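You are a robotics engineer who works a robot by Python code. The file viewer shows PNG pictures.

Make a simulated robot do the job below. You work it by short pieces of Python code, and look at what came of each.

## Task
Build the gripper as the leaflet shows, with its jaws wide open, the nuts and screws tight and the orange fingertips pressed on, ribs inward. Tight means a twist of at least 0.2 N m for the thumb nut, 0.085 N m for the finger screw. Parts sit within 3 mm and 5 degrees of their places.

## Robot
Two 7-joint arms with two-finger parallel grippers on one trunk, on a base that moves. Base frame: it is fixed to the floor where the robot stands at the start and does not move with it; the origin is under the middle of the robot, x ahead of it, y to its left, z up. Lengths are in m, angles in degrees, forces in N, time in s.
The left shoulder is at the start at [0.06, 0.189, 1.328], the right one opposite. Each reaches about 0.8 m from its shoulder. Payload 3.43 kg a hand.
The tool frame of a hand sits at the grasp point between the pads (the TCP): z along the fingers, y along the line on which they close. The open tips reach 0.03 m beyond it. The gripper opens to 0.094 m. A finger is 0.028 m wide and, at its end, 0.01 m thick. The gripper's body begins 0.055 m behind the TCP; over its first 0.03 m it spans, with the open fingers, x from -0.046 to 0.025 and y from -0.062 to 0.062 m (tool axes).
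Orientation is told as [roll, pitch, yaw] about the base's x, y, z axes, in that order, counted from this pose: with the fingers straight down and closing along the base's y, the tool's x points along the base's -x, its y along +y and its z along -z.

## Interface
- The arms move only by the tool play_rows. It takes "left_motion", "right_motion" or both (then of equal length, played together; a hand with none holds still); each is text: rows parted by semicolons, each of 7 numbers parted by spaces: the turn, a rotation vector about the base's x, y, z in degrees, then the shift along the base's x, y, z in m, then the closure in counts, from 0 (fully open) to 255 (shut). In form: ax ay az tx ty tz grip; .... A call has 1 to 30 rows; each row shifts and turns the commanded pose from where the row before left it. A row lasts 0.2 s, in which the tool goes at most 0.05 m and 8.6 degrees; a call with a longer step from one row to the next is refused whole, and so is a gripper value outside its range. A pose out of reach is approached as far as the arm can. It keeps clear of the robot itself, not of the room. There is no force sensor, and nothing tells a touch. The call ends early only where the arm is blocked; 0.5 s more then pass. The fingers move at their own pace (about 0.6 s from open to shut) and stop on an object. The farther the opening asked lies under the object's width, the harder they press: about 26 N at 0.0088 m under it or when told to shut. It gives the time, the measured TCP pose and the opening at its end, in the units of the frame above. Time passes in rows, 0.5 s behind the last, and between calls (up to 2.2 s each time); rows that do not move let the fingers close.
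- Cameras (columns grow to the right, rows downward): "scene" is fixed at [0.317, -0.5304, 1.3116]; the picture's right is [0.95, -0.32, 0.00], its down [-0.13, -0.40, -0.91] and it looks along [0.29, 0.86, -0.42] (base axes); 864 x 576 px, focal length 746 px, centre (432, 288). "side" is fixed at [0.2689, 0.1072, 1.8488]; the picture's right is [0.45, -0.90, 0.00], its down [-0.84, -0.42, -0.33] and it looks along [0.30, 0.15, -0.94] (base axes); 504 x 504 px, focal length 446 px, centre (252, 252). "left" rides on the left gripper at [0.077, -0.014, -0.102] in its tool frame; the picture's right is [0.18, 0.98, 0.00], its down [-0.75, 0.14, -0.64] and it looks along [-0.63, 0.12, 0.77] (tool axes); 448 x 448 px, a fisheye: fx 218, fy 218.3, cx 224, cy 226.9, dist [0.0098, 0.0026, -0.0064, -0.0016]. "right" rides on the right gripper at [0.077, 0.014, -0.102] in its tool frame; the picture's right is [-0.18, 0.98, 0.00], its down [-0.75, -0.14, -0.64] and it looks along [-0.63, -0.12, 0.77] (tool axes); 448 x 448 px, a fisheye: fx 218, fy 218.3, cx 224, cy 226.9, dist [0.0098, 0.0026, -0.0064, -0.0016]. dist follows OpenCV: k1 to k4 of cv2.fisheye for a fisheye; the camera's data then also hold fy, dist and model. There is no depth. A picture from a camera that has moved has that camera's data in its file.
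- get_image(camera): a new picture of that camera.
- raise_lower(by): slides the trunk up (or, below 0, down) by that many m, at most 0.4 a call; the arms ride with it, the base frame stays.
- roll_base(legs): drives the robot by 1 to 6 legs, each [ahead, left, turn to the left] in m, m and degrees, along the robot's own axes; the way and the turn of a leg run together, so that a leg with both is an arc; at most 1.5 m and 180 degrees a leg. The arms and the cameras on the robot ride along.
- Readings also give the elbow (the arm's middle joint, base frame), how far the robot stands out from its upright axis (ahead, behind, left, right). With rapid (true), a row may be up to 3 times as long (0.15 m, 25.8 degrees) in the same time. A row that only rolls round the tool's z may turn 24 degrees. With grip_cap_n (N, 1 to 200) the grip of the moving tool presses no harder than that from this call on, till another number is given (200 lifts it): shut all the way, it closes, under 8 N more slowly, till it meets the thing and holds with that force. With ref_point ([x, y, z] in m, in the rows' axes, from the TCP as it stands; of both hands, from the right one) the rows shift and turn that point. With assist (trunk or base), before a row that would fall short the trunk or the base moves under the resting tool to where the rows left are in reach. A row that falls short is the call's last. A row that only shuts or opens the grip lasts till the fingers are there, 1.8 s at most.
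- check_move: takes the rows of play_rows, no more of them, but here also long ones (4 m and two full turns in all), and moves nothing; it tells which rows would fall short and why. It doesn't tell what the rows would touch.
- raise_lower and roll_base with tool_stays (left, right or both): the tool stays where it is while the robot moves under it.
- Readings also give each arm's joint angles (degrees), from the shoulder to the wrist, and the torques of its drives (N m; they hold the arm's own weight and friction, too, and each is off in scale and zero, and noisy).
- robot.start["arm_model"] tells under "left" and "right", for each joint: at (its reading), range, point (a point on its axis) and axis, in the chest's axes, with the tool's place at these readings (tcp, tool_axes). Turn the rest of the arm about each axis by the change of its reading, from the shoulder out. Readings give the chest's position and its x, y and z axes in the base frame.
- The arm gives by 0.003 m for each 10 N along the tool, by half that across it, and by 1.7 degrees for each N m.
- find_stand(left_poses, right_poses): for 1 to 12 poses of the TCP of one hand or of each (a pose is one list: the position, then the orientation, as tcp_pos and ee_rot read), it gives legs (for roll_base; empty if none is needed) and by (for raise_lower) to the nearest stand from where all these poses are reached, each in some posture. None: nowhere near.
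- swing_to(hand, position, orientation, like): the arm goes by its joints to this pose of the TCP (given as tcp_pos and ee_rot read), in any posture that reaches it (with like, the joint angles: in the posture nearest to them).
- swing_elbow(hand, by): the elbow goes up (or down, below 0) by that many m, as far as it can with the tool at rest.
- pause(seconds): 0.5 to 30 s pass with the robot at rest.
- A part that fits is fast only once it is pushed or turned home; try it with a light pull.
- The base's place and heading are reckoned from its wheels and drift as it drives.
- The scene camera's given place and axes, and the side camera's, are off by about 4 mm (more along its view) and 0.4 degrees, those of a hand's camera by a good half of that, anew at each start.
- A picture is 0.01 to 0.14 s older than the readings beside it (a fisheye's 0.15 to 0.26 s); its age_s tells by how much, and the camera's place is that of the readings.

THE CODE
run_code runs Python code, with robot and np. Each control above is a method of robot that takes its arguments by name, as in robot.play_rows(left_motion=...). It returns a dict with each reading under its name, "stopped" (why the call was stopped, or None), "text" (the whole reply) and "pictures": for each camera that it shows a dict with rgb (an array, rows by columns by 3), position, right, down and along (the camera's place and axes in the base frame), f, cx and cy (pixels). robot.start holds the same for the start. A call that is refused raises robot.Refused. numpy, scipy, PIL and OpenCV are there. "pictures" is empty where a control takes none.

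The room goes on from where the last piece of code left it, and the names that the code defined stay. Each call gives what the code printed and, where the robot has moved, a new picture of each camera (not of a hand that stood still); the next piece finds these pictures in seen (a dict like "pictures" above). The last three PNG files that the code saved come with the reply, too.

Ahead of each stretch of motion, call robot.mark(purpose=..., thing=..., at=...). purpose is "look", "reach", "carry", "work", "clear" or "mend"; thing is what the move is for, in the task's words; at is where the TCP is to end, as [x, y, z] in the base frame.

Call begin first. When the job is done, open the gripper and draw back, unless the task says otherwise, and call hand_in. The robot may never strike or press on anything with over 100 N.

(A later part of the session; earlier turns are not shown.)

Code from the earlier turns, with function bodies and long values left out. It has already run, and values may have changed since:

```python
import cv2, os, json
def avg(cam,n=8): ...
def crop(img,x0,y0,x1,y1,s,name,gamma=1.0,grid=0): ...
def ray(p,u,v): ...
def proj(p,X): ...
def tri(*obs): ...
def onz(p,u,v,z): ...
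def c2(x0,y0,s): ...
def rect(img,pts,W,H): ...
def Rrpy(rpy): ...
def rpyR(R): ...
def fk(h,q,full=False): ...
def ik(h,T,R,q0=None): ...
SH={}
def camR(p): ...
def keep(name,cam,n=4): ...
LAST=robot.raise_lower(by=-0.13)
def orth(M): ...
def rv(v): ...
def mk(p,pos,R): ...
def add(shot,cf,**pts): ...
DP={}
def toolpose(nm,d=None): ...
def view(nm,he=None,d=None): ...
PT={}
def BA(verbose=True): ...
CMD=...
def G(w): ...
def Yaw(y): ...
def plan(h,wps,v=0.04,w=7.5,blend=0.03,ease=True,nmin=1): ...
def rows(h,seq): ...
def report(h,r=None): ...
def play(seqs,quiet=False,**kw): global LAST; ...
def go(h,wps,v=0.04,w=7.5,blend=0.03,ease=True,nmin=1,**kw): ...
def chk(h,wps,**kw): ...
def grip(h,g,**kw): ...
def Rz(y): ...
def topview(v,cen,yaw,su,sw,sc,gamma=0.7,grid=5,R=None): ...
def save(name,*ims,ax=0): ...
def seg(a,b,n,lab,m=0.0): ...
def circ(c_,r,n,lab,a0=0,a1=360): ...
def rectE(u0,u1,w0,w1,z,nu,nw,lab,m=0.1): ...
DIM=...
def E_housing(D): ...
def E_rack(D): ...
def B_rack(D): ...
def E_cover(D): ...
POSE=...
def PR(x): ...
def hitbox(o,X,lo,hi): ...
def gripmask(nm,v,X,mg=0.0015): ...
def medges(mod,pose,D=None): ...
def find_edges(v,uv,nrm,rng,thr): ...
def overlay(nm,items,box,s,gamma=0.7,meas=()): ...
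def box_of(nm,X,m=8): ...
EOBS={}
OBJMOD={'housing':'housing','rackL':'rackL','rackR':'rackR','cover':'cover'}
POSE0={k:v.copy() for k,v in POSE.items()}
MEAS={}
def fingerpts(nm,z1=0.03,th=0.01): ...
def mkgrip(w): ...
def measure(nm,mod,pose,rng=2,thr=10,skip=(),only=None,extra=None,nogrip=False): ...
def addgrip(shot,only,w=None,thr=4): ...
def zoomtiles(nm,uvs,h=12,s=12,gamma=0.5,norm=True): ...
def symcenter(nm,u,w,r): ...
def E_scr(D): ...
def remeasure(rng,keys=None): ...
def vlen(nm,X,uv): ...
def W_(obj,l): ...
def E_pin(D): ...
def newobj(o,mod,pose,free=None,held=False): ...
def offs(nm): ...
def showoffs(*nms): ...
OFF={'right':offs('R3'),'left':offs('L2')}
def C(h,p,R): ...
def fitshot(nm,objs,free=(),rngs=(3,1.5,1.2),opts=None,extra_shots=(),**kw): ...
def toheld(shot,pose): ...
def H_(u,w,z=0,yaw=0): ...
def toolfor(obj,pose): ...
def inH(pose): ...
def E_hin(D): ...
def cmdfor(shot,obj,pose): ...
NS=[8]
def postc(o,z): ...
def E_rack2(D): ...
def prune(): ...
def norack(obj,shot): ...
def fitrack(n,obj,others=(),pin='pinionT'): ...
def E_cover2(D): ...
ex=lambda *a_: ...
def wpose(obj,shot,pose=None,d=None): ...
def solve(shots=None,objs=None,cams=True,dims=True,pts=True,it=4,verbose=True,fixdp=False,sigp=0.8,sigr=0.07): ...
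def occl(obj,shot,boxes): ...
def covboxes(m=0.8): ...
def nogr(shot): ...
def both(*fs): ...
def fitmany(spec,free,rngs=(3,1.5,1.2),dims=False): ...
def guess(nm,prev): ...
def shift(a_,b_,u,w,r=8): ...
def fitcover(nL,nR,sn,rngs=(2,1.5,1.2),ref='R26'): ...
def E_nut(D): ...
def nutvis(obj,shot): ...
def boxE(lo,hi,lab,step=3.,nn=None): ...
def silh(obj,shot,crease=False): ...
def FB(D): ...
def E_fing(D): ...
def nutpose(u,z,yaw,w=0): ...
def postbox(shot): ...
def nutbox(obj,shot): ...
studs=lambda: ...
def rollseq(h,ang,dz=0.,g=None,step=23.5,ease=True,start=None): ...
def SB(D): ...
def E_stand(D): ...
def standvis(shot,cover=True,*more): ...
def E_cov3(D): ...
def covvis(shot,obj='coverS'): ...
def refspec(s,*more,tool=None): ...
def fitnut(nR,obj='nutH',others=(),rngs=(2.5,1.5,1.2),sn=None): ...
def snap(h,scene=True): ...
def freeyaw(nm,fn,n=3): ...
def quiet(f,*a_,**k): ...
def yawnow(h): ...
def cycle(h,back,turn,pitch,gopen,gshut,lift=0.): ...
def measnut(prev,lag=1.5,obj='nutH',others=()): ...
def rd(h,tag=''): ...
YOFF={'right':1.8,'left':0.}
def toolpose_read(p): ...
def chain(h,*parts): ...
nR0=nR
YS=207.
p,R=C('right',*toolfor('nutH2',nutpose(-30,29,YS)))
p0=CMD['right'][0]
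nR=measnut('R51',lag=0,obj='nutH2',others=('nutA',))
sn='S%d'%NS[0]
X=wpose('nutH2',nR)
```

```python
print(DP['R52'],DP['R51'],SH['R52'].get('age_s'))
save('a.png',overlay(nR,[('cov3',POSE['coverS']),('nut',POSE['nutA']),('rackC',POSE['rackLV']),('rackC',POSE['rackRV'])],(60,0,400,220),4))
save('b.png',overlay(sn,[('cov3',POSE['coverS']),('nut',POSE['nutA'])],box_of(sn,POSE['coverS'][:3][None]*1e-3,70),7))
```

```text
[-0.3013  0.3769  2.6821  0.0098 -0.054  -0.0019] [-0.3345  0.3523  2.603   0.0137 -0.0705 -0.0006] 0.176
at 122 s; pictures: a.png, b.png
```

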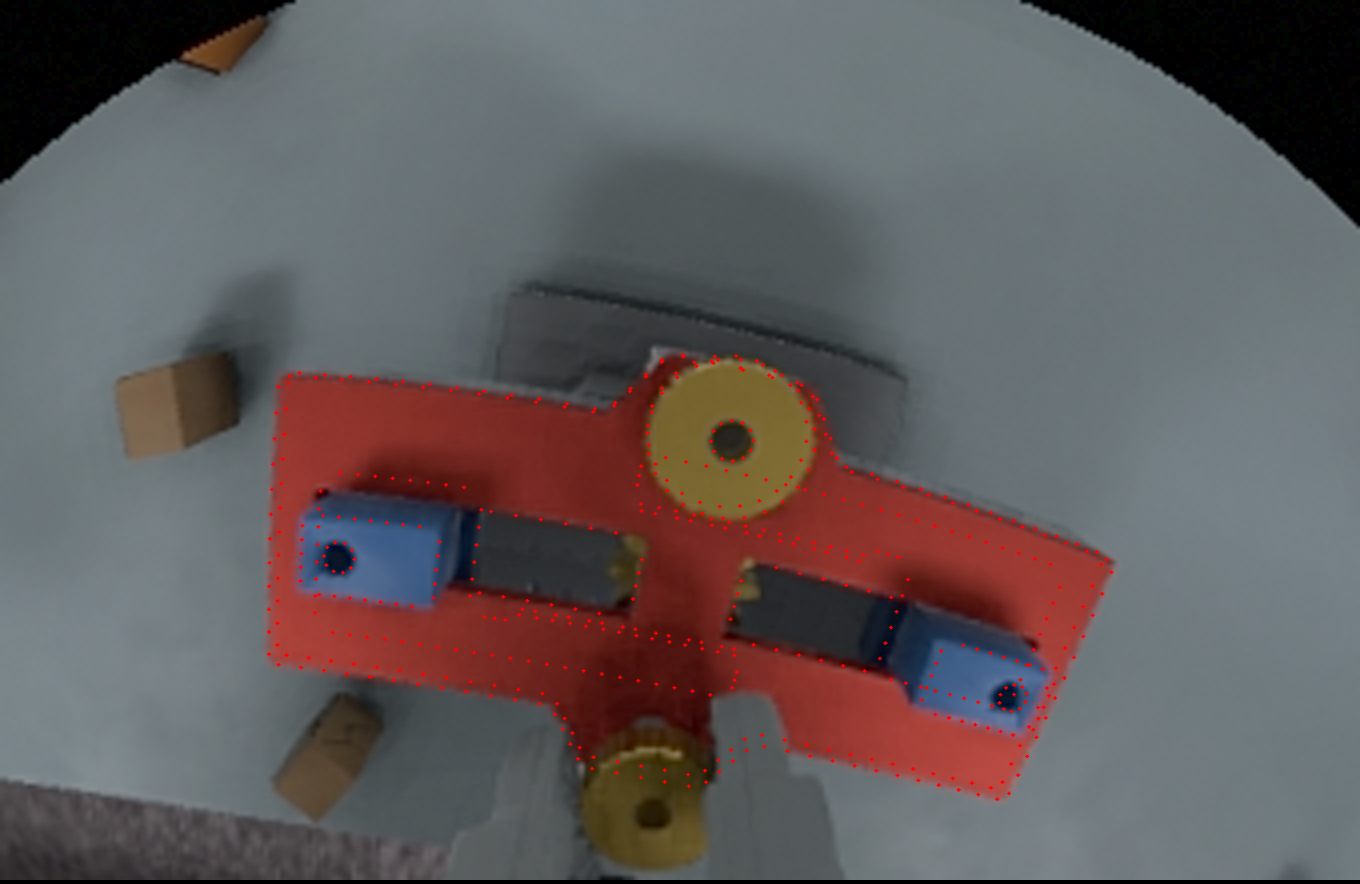

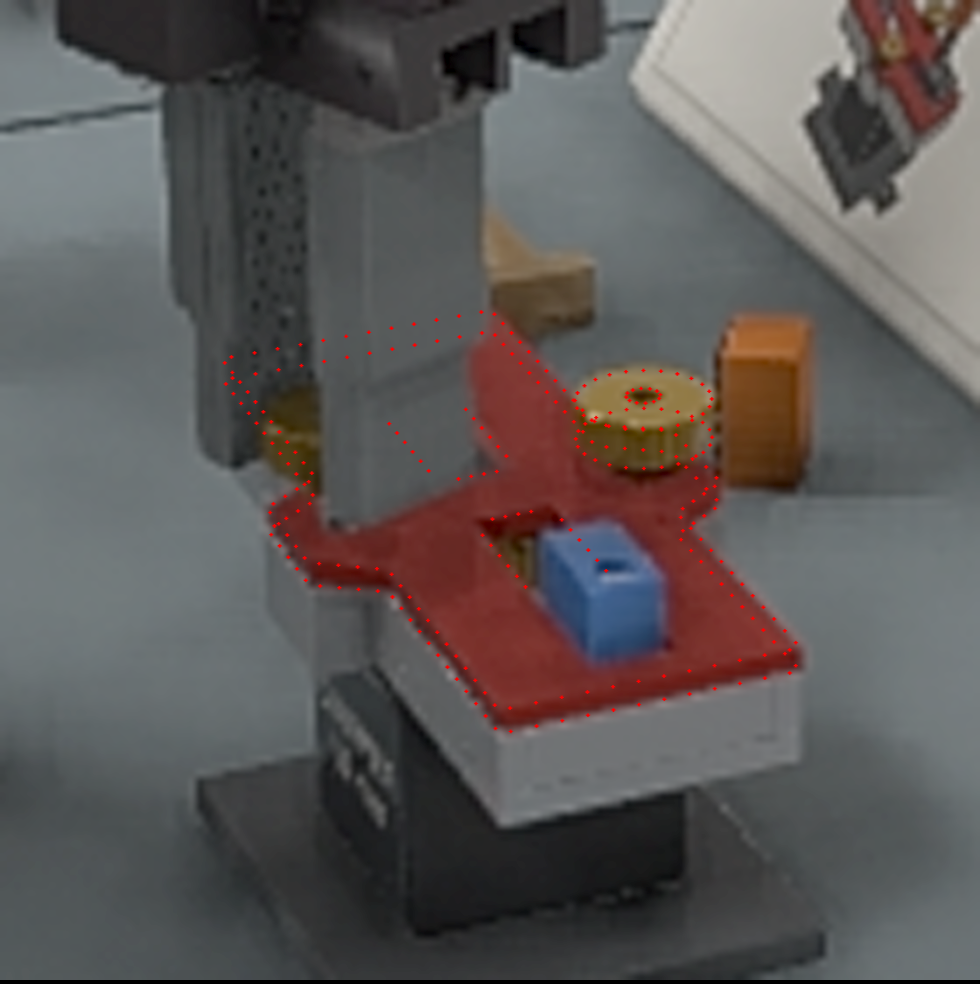

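```python
POSE['nutH2']=np.array([0.27,-0.07,-18.7,0,0,0.]); POSE0['nutH2']=POSE['nutH2'].copy()
def fit2(nR,sn,obj,others,labs,rngs=(3,2,1.5,1.2),sig=10,free=True):
    SH[nR]['sig']=sig
    sp=refspec(nR,nutbox(obj,nR),*[nutbox(o,nR) for o in others]); sp[(nR,obj)]=dict(extra=nutvis(obj,nR))
    for o in others: sp[(nR,o)]=dict(extra=nutvis(o,nR))
    if sn:
        sp[(sn,obj)]=dict(extra=both(nutvis(obj,sn),nogr(nR)))
        if labs: k=addgrip(sn,labs); sp[k]=EOBS[k]
    fitmany(sp,[obj] if free else [],rngs)
    print('nut in housing',inH(wpose(obj,nR))); showoffs(nR); return sp
for k in list(EOBS):
    if k[0]==sn: EOBS.pop(k)
sp=fit2(nR,None,'nutH2',('nutA',),None)
X=wpose('nutH2',nR)
w=SH[nR]['read']['right_opening']; k=addgrip(sn,['t','f','b']); 
lab,Xg,T=medges(k[1],wpose(k[1],sn))
im=overlay(sn,[('nut',X),(k[1],wpose(k[1],sn))],box_of(sn,X[:3][None]*1e-3,35),13)
bx=box_of(sn,X[:3][None]*1e-3,35)
for l in sorted(set(lab)):
    u,v_=proj(view(sn),Xg[lab==l].mean(0)); cv2.putText(im,l,(int((u-bx[0])*13),int((v_-bx[1])*13)),0,0.45,(255,255,0),1)
EOBS.pop(k)
save('b.png',im)
```

```text
DP {'R52': [-0.62, -0.39, 2.23, 0.15, -1.37, 0.83]}
nutH2 [  0.29  -0.2  -18.71   0.     0.     0.  ] sd [0.24 0.14 0.29]
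{('R52', 'coverS'): (76, 0.48), ('R52', 'stand'): (15, 1.15), ('R52', 'nutH2'): (20, 0.21), ('R52', 'nutA'): (28, 0.32)}
nut in housing [ -30.8883   -1.5818   30.2794    0.788     1.2313 -156.7291]
R52 seen-cmd mm [-1.67 -2.71 -0.67] [-0.14 -1.46  0.54]
at 122 s; pictures: b.png
```

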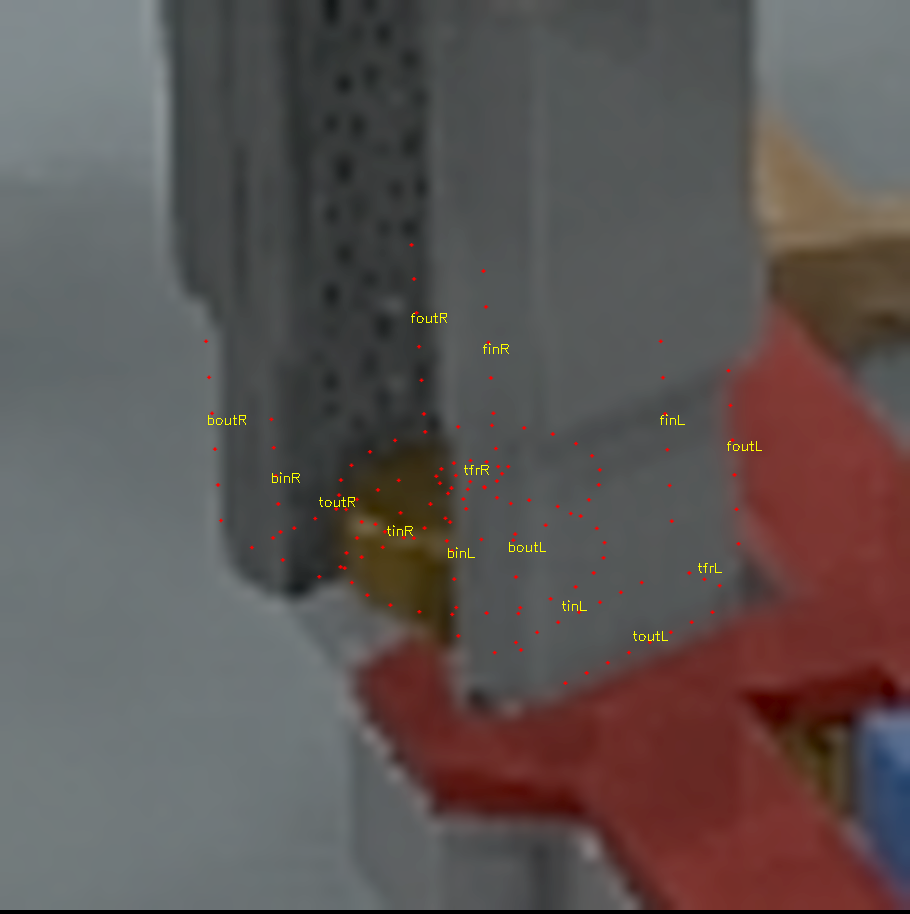

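```python
def resplot(nm,objs,box,s,mag=8,gamma=0.7):
    im=overlay(nm,[],box,s,gamma); x0,y0=box[:2]
    for o in objs:
        m=MEAS[(nm,o)]; P=proj(view(nm),medges(OBJMOD[o],wpose(o,nm))[1][m['idx']]); r=((m['uv']-P)*m['n']).sum(1)
        for p,rr,n in zip(P,r,m['n']):
            a_=(p-[x0,y0]+.5)*s; b_=a_+n*rr*s*mag
            cv2.line(im,tuple((a_*16).astype(int)),tuple((b_*16).astype(int)),(0,255,0),1,cv2.LINE_AA,4); cv2.circle(im,tuple((a_*16).astype(int)),24,(255,255,0),-1,cv2.LINE_AA,4)
    return im
i1=resplot(nR,['coverS','stand','nutA','nutH2'],(100,50,360,230),4)
DP[nR]=np.array([-0.3,0.38,2.68,0,0,0.]); sp=fit2(nR,None,'nutH2',('nutA',),None,rngs=(1.5,1.2,1.2),sig=1.5)
i2=resplot(nR,['coverS','stand','nutA','nutH2'],(100,50,360,230),4)
save('a.png',i1,i2)
print(SH[nR]['tp'], toolpose_read(SH[nR]))
```

```text
DP {'R52': [-0.19, 0.39, 2.86, 0.0, -0.01, -0.0]}
nutH2 [  0.29  -0.2  -18.71   0.     0.     0.  ] sd [0.24 0.14 0.29]
{('R52', 'coverS'): (82, 0.16), ('R52', 'stand'): (19, 0.26), ('R52', 'nutH2'): (20, 0.21), ('R52', 'nutA'): (31, 0.36)}
DP {'R52': [-0.19, 0.39, 2.86, 0.0, -0.01, -0.0]}
nutH2 [  0.29  -0.2  -18.71   0.     0.     0.  ] sd [0.24 0.14 0.29]
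{('R52', 'coverS'): (82, 0.16), ('R52', 'stand'): (19, 0.26), ('R52', 'nutH2'): (20, 0.21), ('R52', 'nutA'): (31, 0.36)}
nut in housing [ -30.8457   -0.8497   30.9152    0.2975   -0.0515 -157.5629]
R52 seen-cmd mm [-1.23 -1.93 -0.04] [-0.29 -0.09 -0.29]
(array([0.5228, 0.2893, 0.9235]), array([[ 0.8933,  0.4495,  0.0014],
       [ 0.4495, -0.8933, -0.0051],
       [-0.001 ,  0.0052, -1.    ]])) (array([0.5228, 0.2893, 0.9235]), array([[ 0.8926,  0.4508,  0.0014],
       [ 0.4508, -0.8926, -0.0051],
       [-0.001 ,  0.0052, -1.    ]]))
at 122 s; pictures: a.png
```

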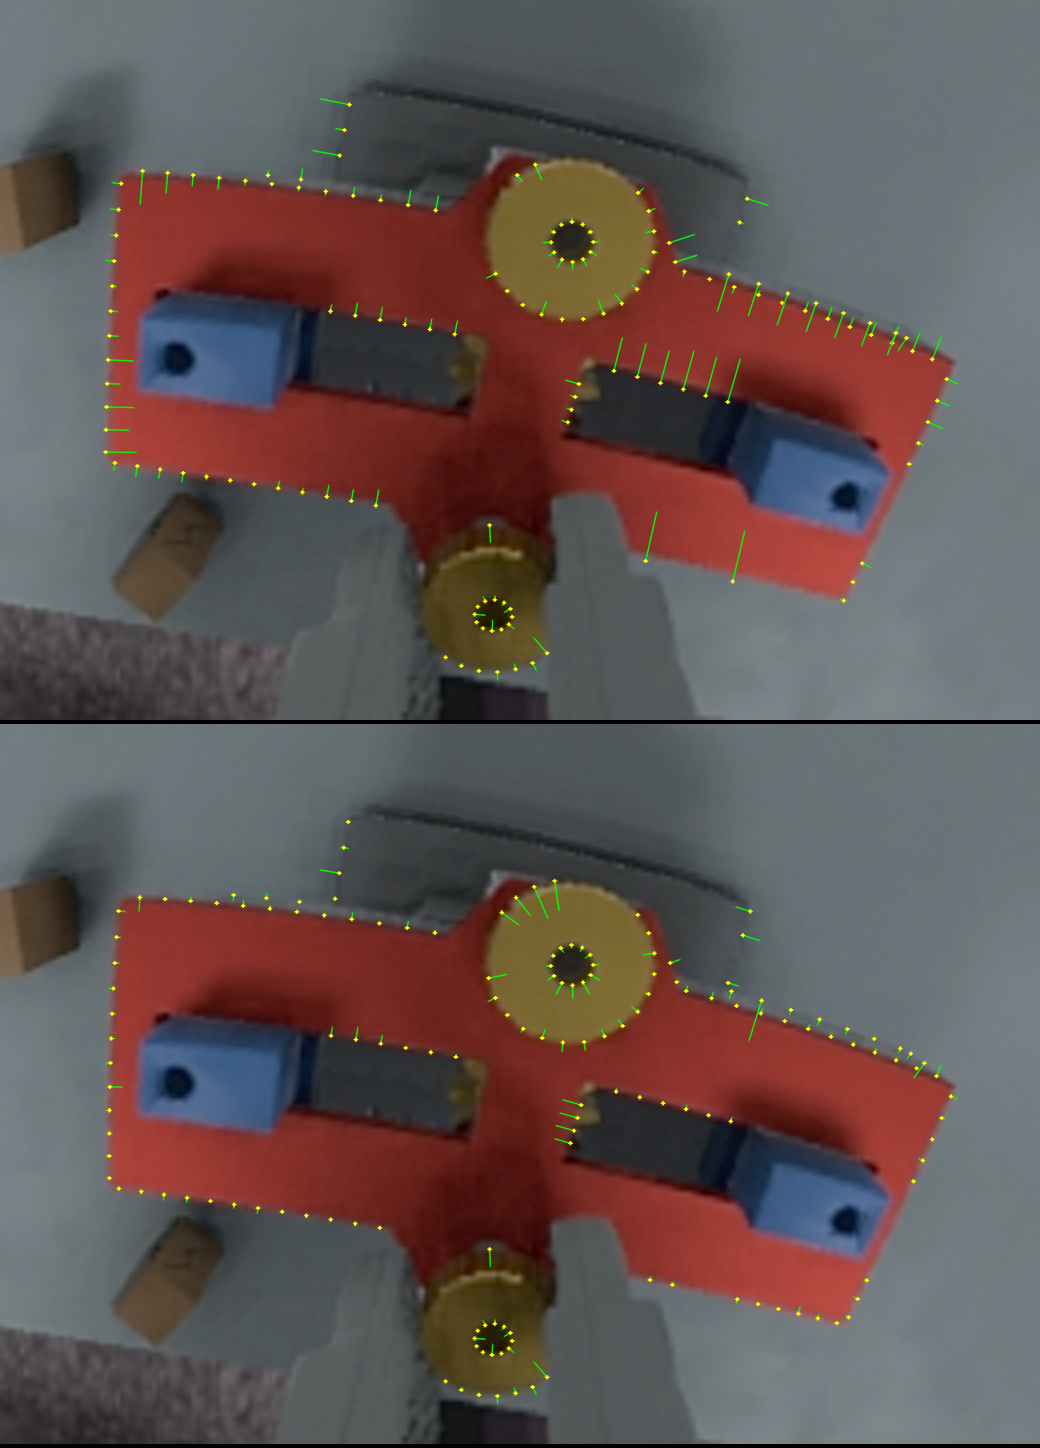

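```python
DPs=DP[nR].copy()
sp=fit2(nR,None,'nutH2',('nutA',),None,rngs=(1.2,1.2,1.2),sig=10)
DPf=DP[nR].copy()
DP[nR]=DPs.copy()
X=wpose('nutH2',nR); k=addgrip(sn,['boutR','foutL','toutL','binL']); 
remeasure(3,[k]); m=MEAS[k]; P=proj(view(sn),medges(k[1],wpose(k[1],sn))[1][m['idx']]); r=((m['uv']-P)*m['n']).sum(1)
for l in sorted(set(m['lab'])): print(l,(r[m['lab']==l][:,None]*m['n'][m['lab']==l]).mean(0).round(2),r[m['lab']==l].round(2))
bx=box_of(sn,X[:3][None]*1e-3,35)
im=overlay(sn,[('nut',X),(k[1],wpose(k[1],sn))],bx,13,meas=[m])
EOBS.pop(k); save('b.png',im)
# earlier shots for comparison
for s in ['R40','R41','R42','R43','R44','R45','R46','R47','R48','R49','R50','R51']:
    if s in SH and s in DP: print(s,DP[s].round(2),(offs(s)[0]*1e3).round(2),SH[s]['read']['right_joint angles'])
```

```text
DP {'R52': [-0.17, 0.4, 2.92, -0.0, 0.0, -0.0]}
nutH2 [  0.29  -0.2  -18.71   0.     0.     0.  ] sd [0.24 0.14 0.29]
{('R52', 'coverS'): (82, 0.16), ('R52', 'stand'): (19, 0.25), ('R52', 'nutH2'): (20, 0.21), ('R52', 'nutA'): (31, 0.36)}
DP {'R52': [-0.17, 0.4, 2.92, -0.0, 0.0, -0.0]}
nutH2 [  0.29  -0.2  -18.71   0.     0.     0.  ] sd [0.24 0.14 0.29]
{('R52', 'coverS'): (82, 0.16), ('R52', 'stand'): (19, 0.25), ('R52', 'nutH2'): (20, 0.21), ('R52', 'nutA'): (31, 0.36)}
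DP {'R52': [-0.17, 0.4, 2.92, -0.0, 0.0, -0.0]}
nutH2 [  0.29  -0.2  -18.71   0.     0.     0.  ] sd [0.24 0.14 0.29]
{('R52', 'coverS'): (82, 0.16), ('R52', 'stand'): (19, 0.25), ('R52', 'nutH2'): (20, 0.21), ('R52', 'nutA'): (31, 0.36)}
nut in housing [ -30.8277   -0.8399   30.9787    0.3019   -0.0606 -157.5627]
R52 seen-cmd mm [-1.22 -1.91  0.02] [-0.3  -0.08 -0.29]
binL [ 0.55 -0.03] [0.38 0.46 0.45 0.62 0.66 0.76]
boutR [ 0.53 -0.03] [0.28 0.42 0.53 0.73 0.9  0.3 ]
foutL [ 0.5  -0.02] [ 0.75  0.82  0.66 -0.01 -0.    0.77]
toutL [0.73 1.66] [-1.82 -1.77 -1.85 -1.76 -1.8  -1.89 -1.83 -1.77]
R41 [-0.01  0.01  0.02  0.    0.    0.  ] [ 0.23 -2.05 -0.3 ] [25.4, 71.2, 12.7, 58.5, 0.3, 37.5, -13.2]
R42 [-0.43  1.11 -0.27 -0.01  0.01 -0.  ] [-1.03 -0.41  0.27] [-24.4, 29.3, 32.0, 104.4, -0.2, 14.3, -161.0]
R43 [-0.26  0.52 -0.56  0.   -0.02 -0.05] [-1.06 -0.73  1.77] [-24.3, 30.1, 32.2, 103.8, 0.0, 14.0, -161.4]
R44 [-0.67  0.39 -0.15  0.2  -0.05  0.43] [-1.68 -1.4   2.2 ] [-24.2, 30.6, 31.6, 104.3, 0.1, 13.5, 162.3]
R45 [-0.03  1.09 -0.45  0.02 -0.05  0.  ] [-1.03 -0.69  1.91] [-24.2, 30.6, 31.6, 104.3, 0.1, 13.5, 162.3]
R46 [-0.22  0.13 -0.63  0.01 -0.07  0.01] [-0.86 -0.84 -2.28] [-24.1, 32.4, 30.4, 104.8, 1.2, 12.5, 166.5]
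R47 [ 0.75  0.45 -0.38  0.03 -0.06  0.01] [-1.25 -1.36 -2.28] [-24.1, 32.4, 30.0, 105.0, 0.8, 12.9, 166.5]
R48 [-0.27 -0.34 -0.89 -0.    0.01  0.05] [-1.4  -1.51 -2.92] [-24.1, 32.4, 29.9, 105.2, 0.6, 12.6, 144.3]
R49 [-0.78  0.01 -0.32 -0.09  0.03 -0.  ] [-0.35 -1.73 -2.54] [-33.5, 39.8, 45.7, 111.4, -1.0, -16.8, -151.4]
R50 [-0.14  0.44 -0.55 -0.01  0.   -0.01] [-0.48 -1.29 -3.09] [-34.1, 39.7, 45.9, 111.4, 0.6, -17.1, -152.3]
R51 [-0.33  0.35  2.6   0.01 -0.07 -0.  ] [-1.38 -1.96 -0.3 ] [-30.9, 25.9, 33.7, 114.7, -2.5, 5.8, -161.2]
at 122 s; pictures: b.png
```

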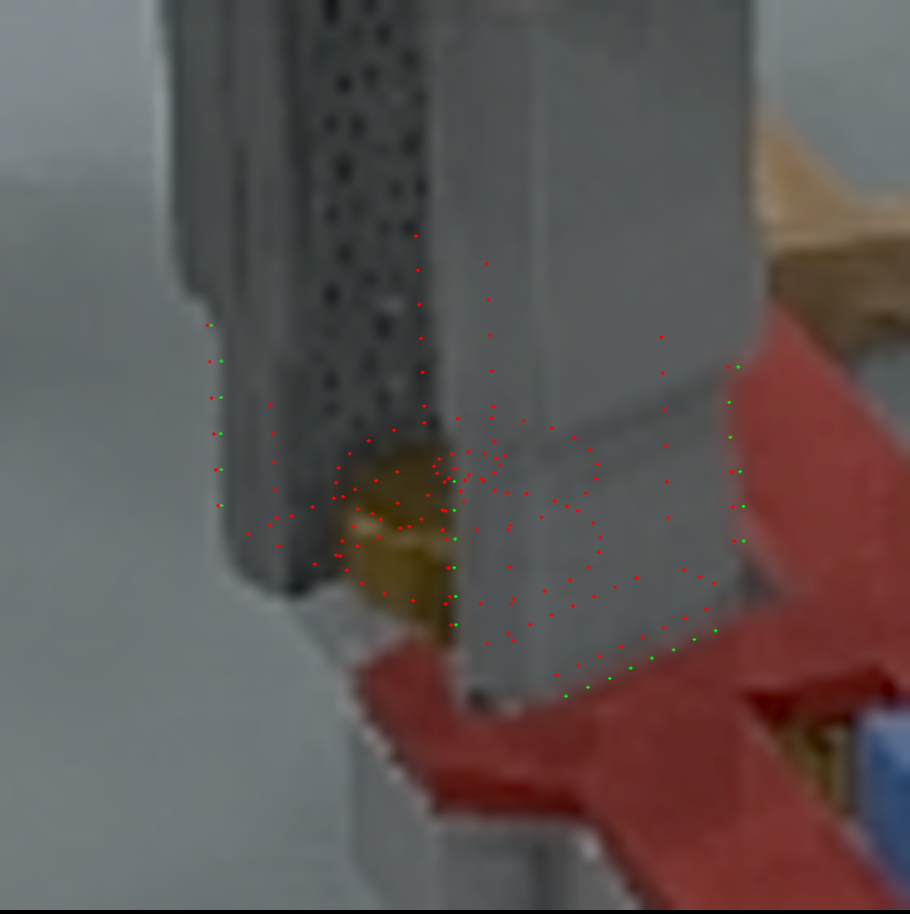

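```python
print(LAST['time'], robot.get_image(camera='right').get('time'))
LAST=robot.pause(seconds=0.5); report('right')
nR=snap('right'); sn='S%d'%NS[0]; toolpose(nR); DP[nR]=np.array([-0.3,0.4,-0.3,0,0,0.])
sp=fit2(nR,None,'nutH2',('nutA',),None,rngs=(3,1.5,1.2),sig=1.5)
X=wpose('nutH2',nR); k=addgrip(sn,['boutR','foutL','toutL','binL']); 
remeasure(3,[k]); m=MEAS[k]; P=proj(view(sn),medges(k[1],wpose(k[1],sn))[1][m['idx']]); r=((m['uv']-P)*m['n']).sum(1)
for l in sorted(set(m['lab'])): print(l,(r[m['lab']==l][:,None]*m['n'][m['lab']==l]).mean(0).round(2))
EOBS.pop(k)
```

```text
122.1 None
right t 122.6 cmd [0.5238 0.2916 0.9264] [   0.   -0. -153.] | read-cmd mm [-0.5 -2.1 -2.5] fk-cmd [-2.  -1.6 -2.7] rot [-0.27 -0.14 -0.3 ] open 0.0235 
   q [-30.9, 25.8, 33.7, 114.7, -2.4, 5.7, -161.2] tq [0.82, -9.87, -5.5, -2.22, -0.06, -0.13, -0.02] chest [0.2154, 0.2685, 1.2003] stopped None
DP {'R53': [-0.03, 0.3, 0.12, -0.0, 0.02, -0.03]}
nutH2 [  0.31  -0.15 -18.71   0.     0.     0.  ] sd [0.23 0.13 0.29]
{('R53', 'coverS'): (81, 0.19), ('R53', 'stand'): (18, 0.25), ('R53', 'nutH2'): (20, 0.17), ('R53', 'nutA'): (32, 0.58)}
nut in housing [ -30.4182   -0.8483   28.5315    0.257     0.0415 -157.5531]
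R53 seen-cmd mm [-0.83 -1.87 -2.42] [-0.21 -0.15 -0.28]
binL [ 0.26 -0.01]
boutR [ 0.34 -0.02]
foutL [ 0.14 -0.  ]
toutL [0.03 0.07]
at 123 s; pictures: scene, side
```

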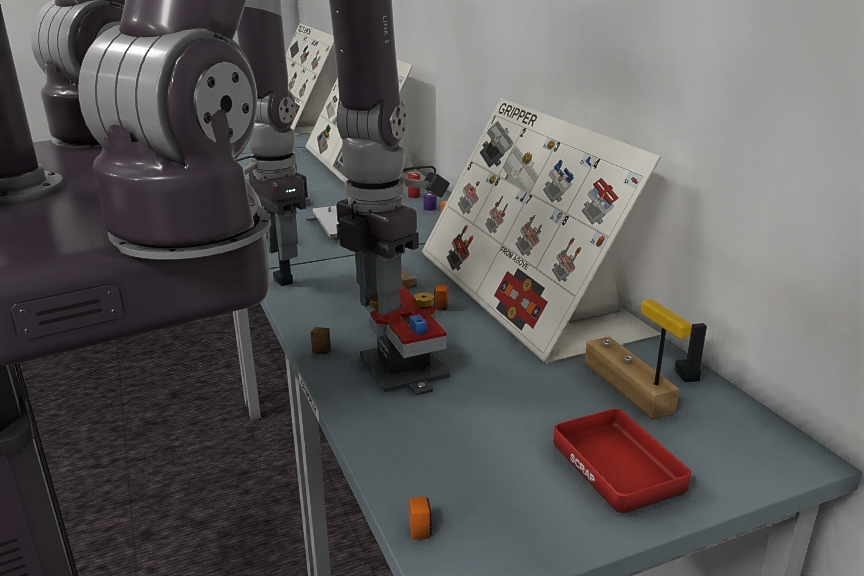

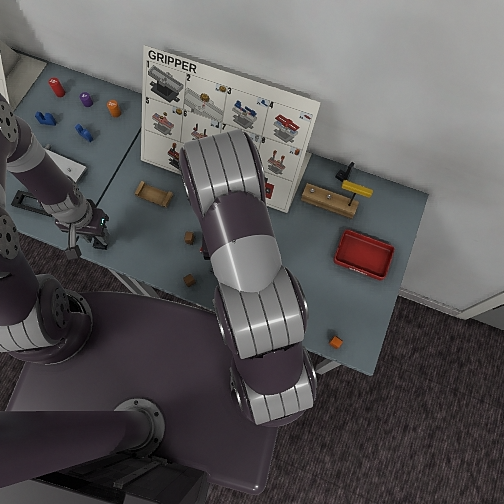

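```python
p0=CMD['right'][0].copy(); Rh=Rz(POSE['housing'][5])
d=Rh@np.array([0.3,0.95,0])*1e-3
tgt=p0+d+[0,0,-0.007]
robot.mark(purpose='carry',thing='thumb nut',at=tgt.tolist())
R=CMD['right'][1]
play({'right':[(p0+d*0.9+[0,0,-0.001],R,255),(p0+d+[0,0,-0.0025],R,255),(p0+d+[0,0,-0.0045],R,255),(p0+d+[0,0,-0.006],R,255),(tgt,R,255),(tgt,R,255)]})
def mnut(prev,obj='nutH2',others=('nutA',),lag=0):
    nR=snap('right'); toolpose(nR); DP[nR]=np.array([-0.2,0.3,-0.2,0,0,0.]); SH[nR]['tp']=(SH[nR]['tp'][0],Rz(lag)@SH[nR]['tp'][1]); POSE0[obj]=POSE[obj].copy()
    freeyaw(nR,lambda:quiet(fit2,nR,None,obj,others,None,rngs=(3,1.5),sig=1.5),3); fit2(nR,None,obj,others,None,rngs=(1.5,1.2),sig=1.5)
    save('a.png',resplot(nR,['coverS','stand',obj,*others],(100,50,360,260),4,mag=4)); return nR
nR=mnut(nR)
```

```text
right t 123.9 cmd [0.5241 0.2926 0.9194] [   0.   -0. -153.] | read-cmd mm [-0.7 -1.1 -1.1] fk-cmd [-1.9 -1.7 -0.7] rot [-0.27 -0.14 -0.3 ] open 0.0237 
   q [-31.0, 26.8, 34.0, 113.9, -2.6, 5.2, -160.9] tq [0.18, -8.69, -4.63, -1.98, 0.02, -0.33, -0.03] chest [0.2151, 0.2681, 1.2005] stopped None
DP {'R54': [0.12, -0.86, 0.03, -0.01, 0.06, 0.0]}
nutH2 [  0.25  -0.13 -18.73   0.     0.     0.  ] sd [0.23 0.13 0.29]
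{('R54', 'coverS'): (81, 0.18), ('R54', 'stand'): (33, 0.39), ('R54', 'nutH2'): (21, 0.22), ('R54', 'nutA'): (32, 0.46)}
nut in housing [ -30.0335    0.1646   23.3001    0.199    -0.0198 -157.5906]
R54 seen-cmd mm [-0.79 -1.8  -0.64] [-0.19 -0.07 -0.32]
at 124 s; pictures: scene, right, side, a.png
```

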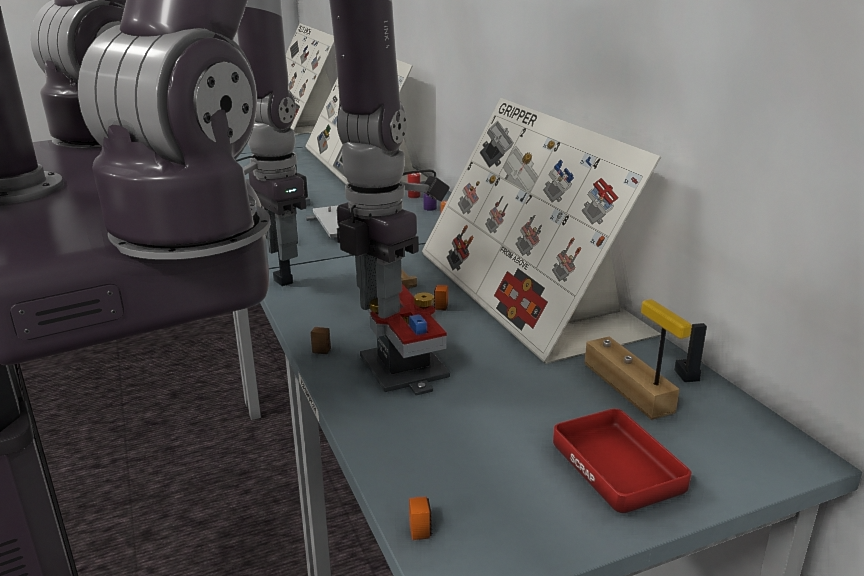

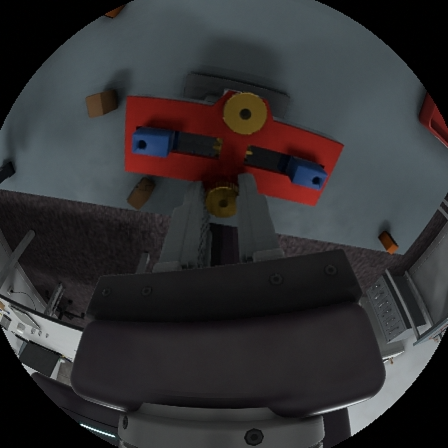

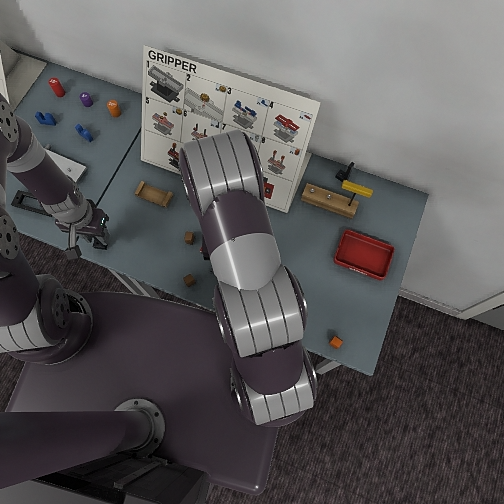

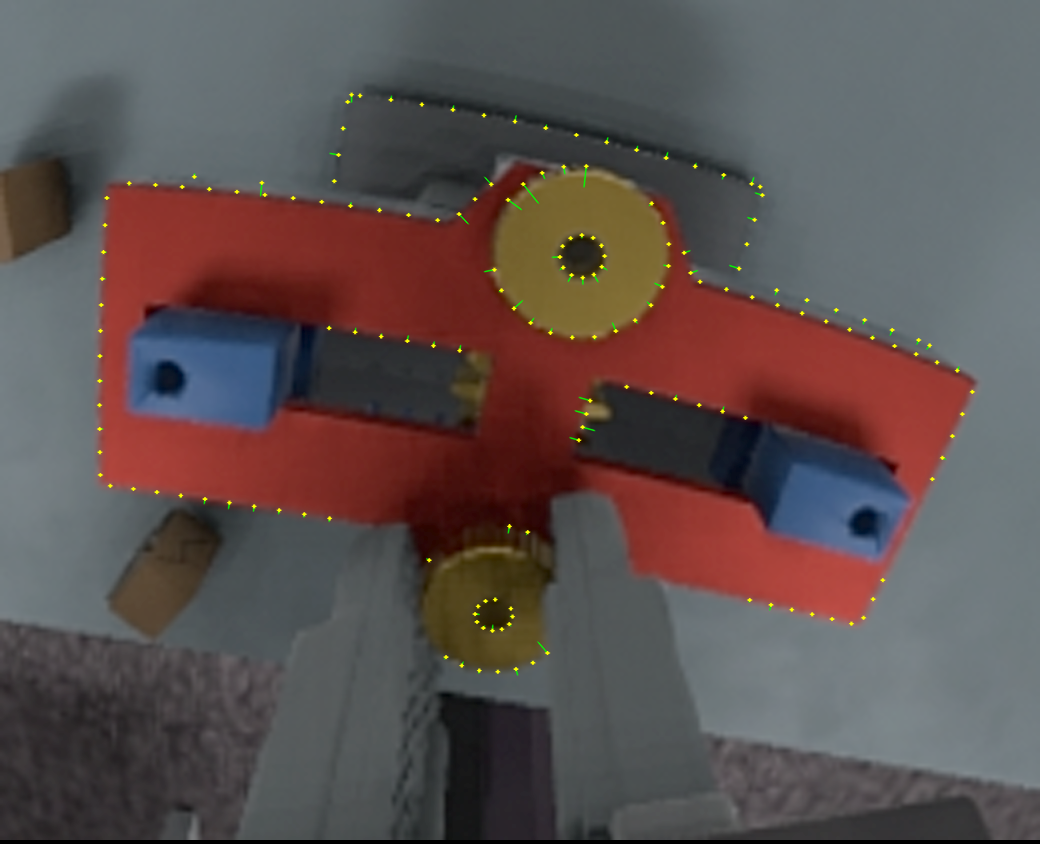

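```python
robot.mark(purpose='work',thing='thumb nut',at=(CMD['right'][0]+[0,0,-0.004]).tolist())
s=rollseq('right',-324,-0.0009); play({'right':s+[s[-1]]}); rd('right')
nR=mnut(nR,lag=1.5)
```

```text
right t 127.3 cmd [0.5241 0.2926 0.9185] [   0.   -0. -117.] | read-cmd mm [-0.8 -1.4  0.3] fk-cmd [-1.2 -2.8  0.6] rot [ 0.05  0.09 -0.3 ] open 0.0237 
   q [-30.6, 34.0, 14.5, 127.1, 2.4, 4.3, 157.7] tq [1.4, -8.65, -4.48, -2.27, 0.07, -0.36, -0.11] chest [0.2158, 0.2678, 1.1798] stopped None
 t 127.3 open 0.0237 q5,7 2.4 157.7 tq5,6,7 [0.07, -0.36, -0.11] yaw err -0.3 dz 0.3
DP {'R55': [-0.54, 0.66, -0.71, -0.03, 0.01, 0.0]}
nutH2 [  0.32  -0.11 -18.79   0.     0.     0.  ] sd [0.22 0.13 0.29]
{('R55', 'coverS'): (71, 0.25), ('R55', 'stand'): (10, 0.13), ('R55', 'nutH2'): (23, 0.18), ('R55', 'nutA'): (33, 0.26)}
nut in housing [ -30.1424    0.2108   22.2386   -0.1254    0.0319 -119.3154]
R55 seen-cmd mm [-0.9  -1.61 -0.74] [0.08 0.1  1.96]
at 127 s; pictures: scene, right, side, a.png
```

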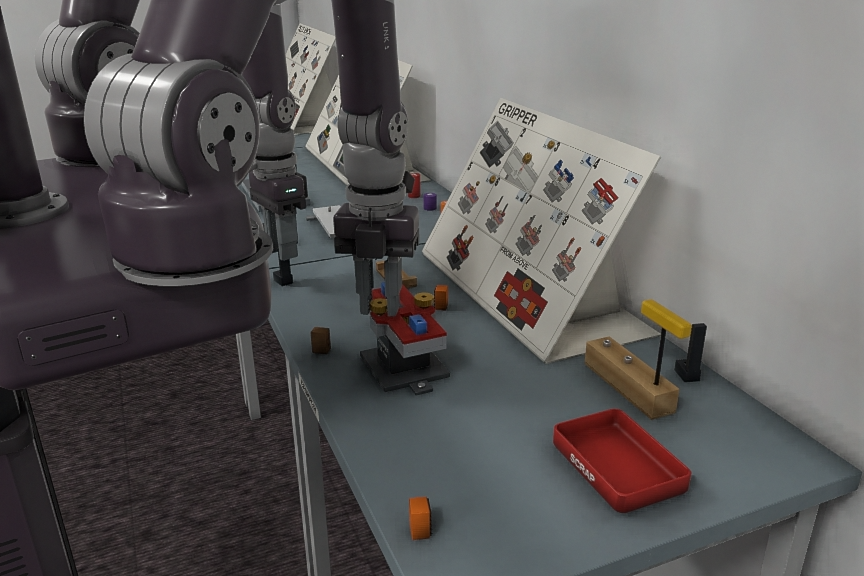

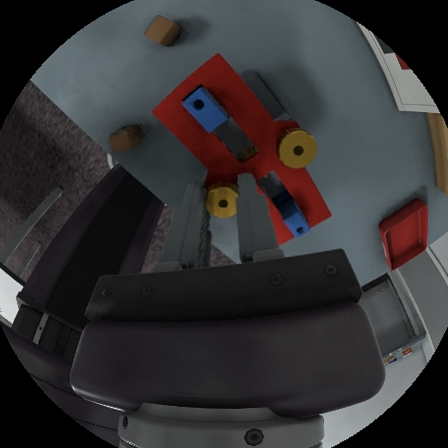

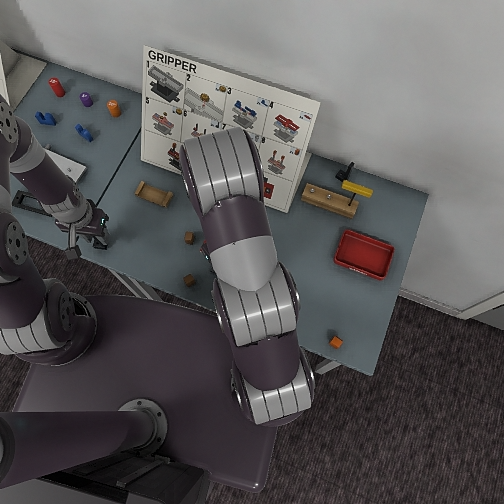

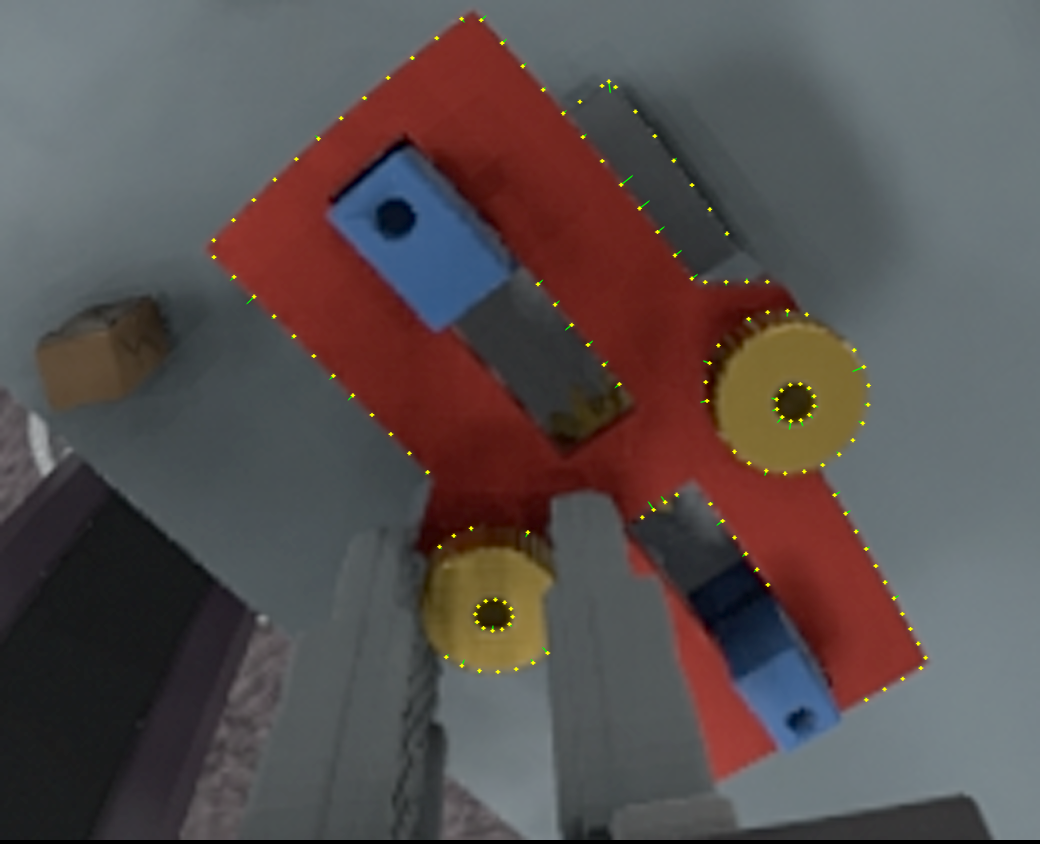

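```python
ok=cycle('right',322,328,0.001,G(0.033),G(0.0195),lift=0.0018)
if ok: ok=cycle('right',328,328,0.001,G(0.033),G(0.0195),lift=0.0003)
if ok: ok=cycle('right',328,328,0.001,G(0.033),G(0.0195),lift=0.0003)
POSE0['nutH2']=POSE['nutH2'].copy()
nR=mnut(nR,lag=1.8); report('right')
```

```text
t 135.1 z cmd 0.9194 read 0.9168 open 0.0243 q5,7 69.6 96.7 tq [1.15, -9.98, -2.83, -0.85, -0.1, -0.16, -0.06] yaw err -0.4
t 143.2 z cmd 0.9188 read 0.9155 open 0.024 q5,7 73.1 93.5 tq [0.2, -9.68, -2.53, -1.78, -0.1, 0.48, -0.02] yaw err -0.3
t 146.5 z cmd 0.9182 read 0.9137 open 0.0238 q5,7 129.4 119.2 tq [-0.73, -8.71, -2.23, 0.4, 0.0, 0.18, -0.07] yaw err -81.6
DP {'R56': [-0.05, 0.46, -0.8, 0.07, 0.07, -0.02]}
nutH2 [  1.75  -0.43 -18.69   0.     0.     0.  ] sd [0.25 0.13 0.29]
{('R56', 'coverS'): (49, 0.2), ('R56', 'stand'): (6, 0.34), ('R56', 'nutH2'): (21, 0.35), ('R56', 'nutA'): (30, 0.41)}
nut in housing [-31.2477   1.1902  17.6402  -0.0526   0.8387 151.7014]
R56 seen-cmd mm [-1.17 -1.94 -5.08] [  0.31  -0.86 -81.02]
right t 146.5 cmd [0.5241 0.2926 0.9182] [   0.   -0. -123.] | read-cmd mm [-1.3 -1.7 -4.5] fk-cmd [-1.7 -3.2 -3.5] rot [  0.3   -1.05 -81.6 ] open 0.0238 
   q [-31.6, 49.0, -12.3, 142.1, 129.4, -1.2, 119.2] tq [-0.73, -8.71, -2.23, 0.4, 0.0, 0.18, -0.07] chest [0.218, 0.2679, 1.1786] stopped None
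at 146 s; pictures: scene, right, side, a.png
```

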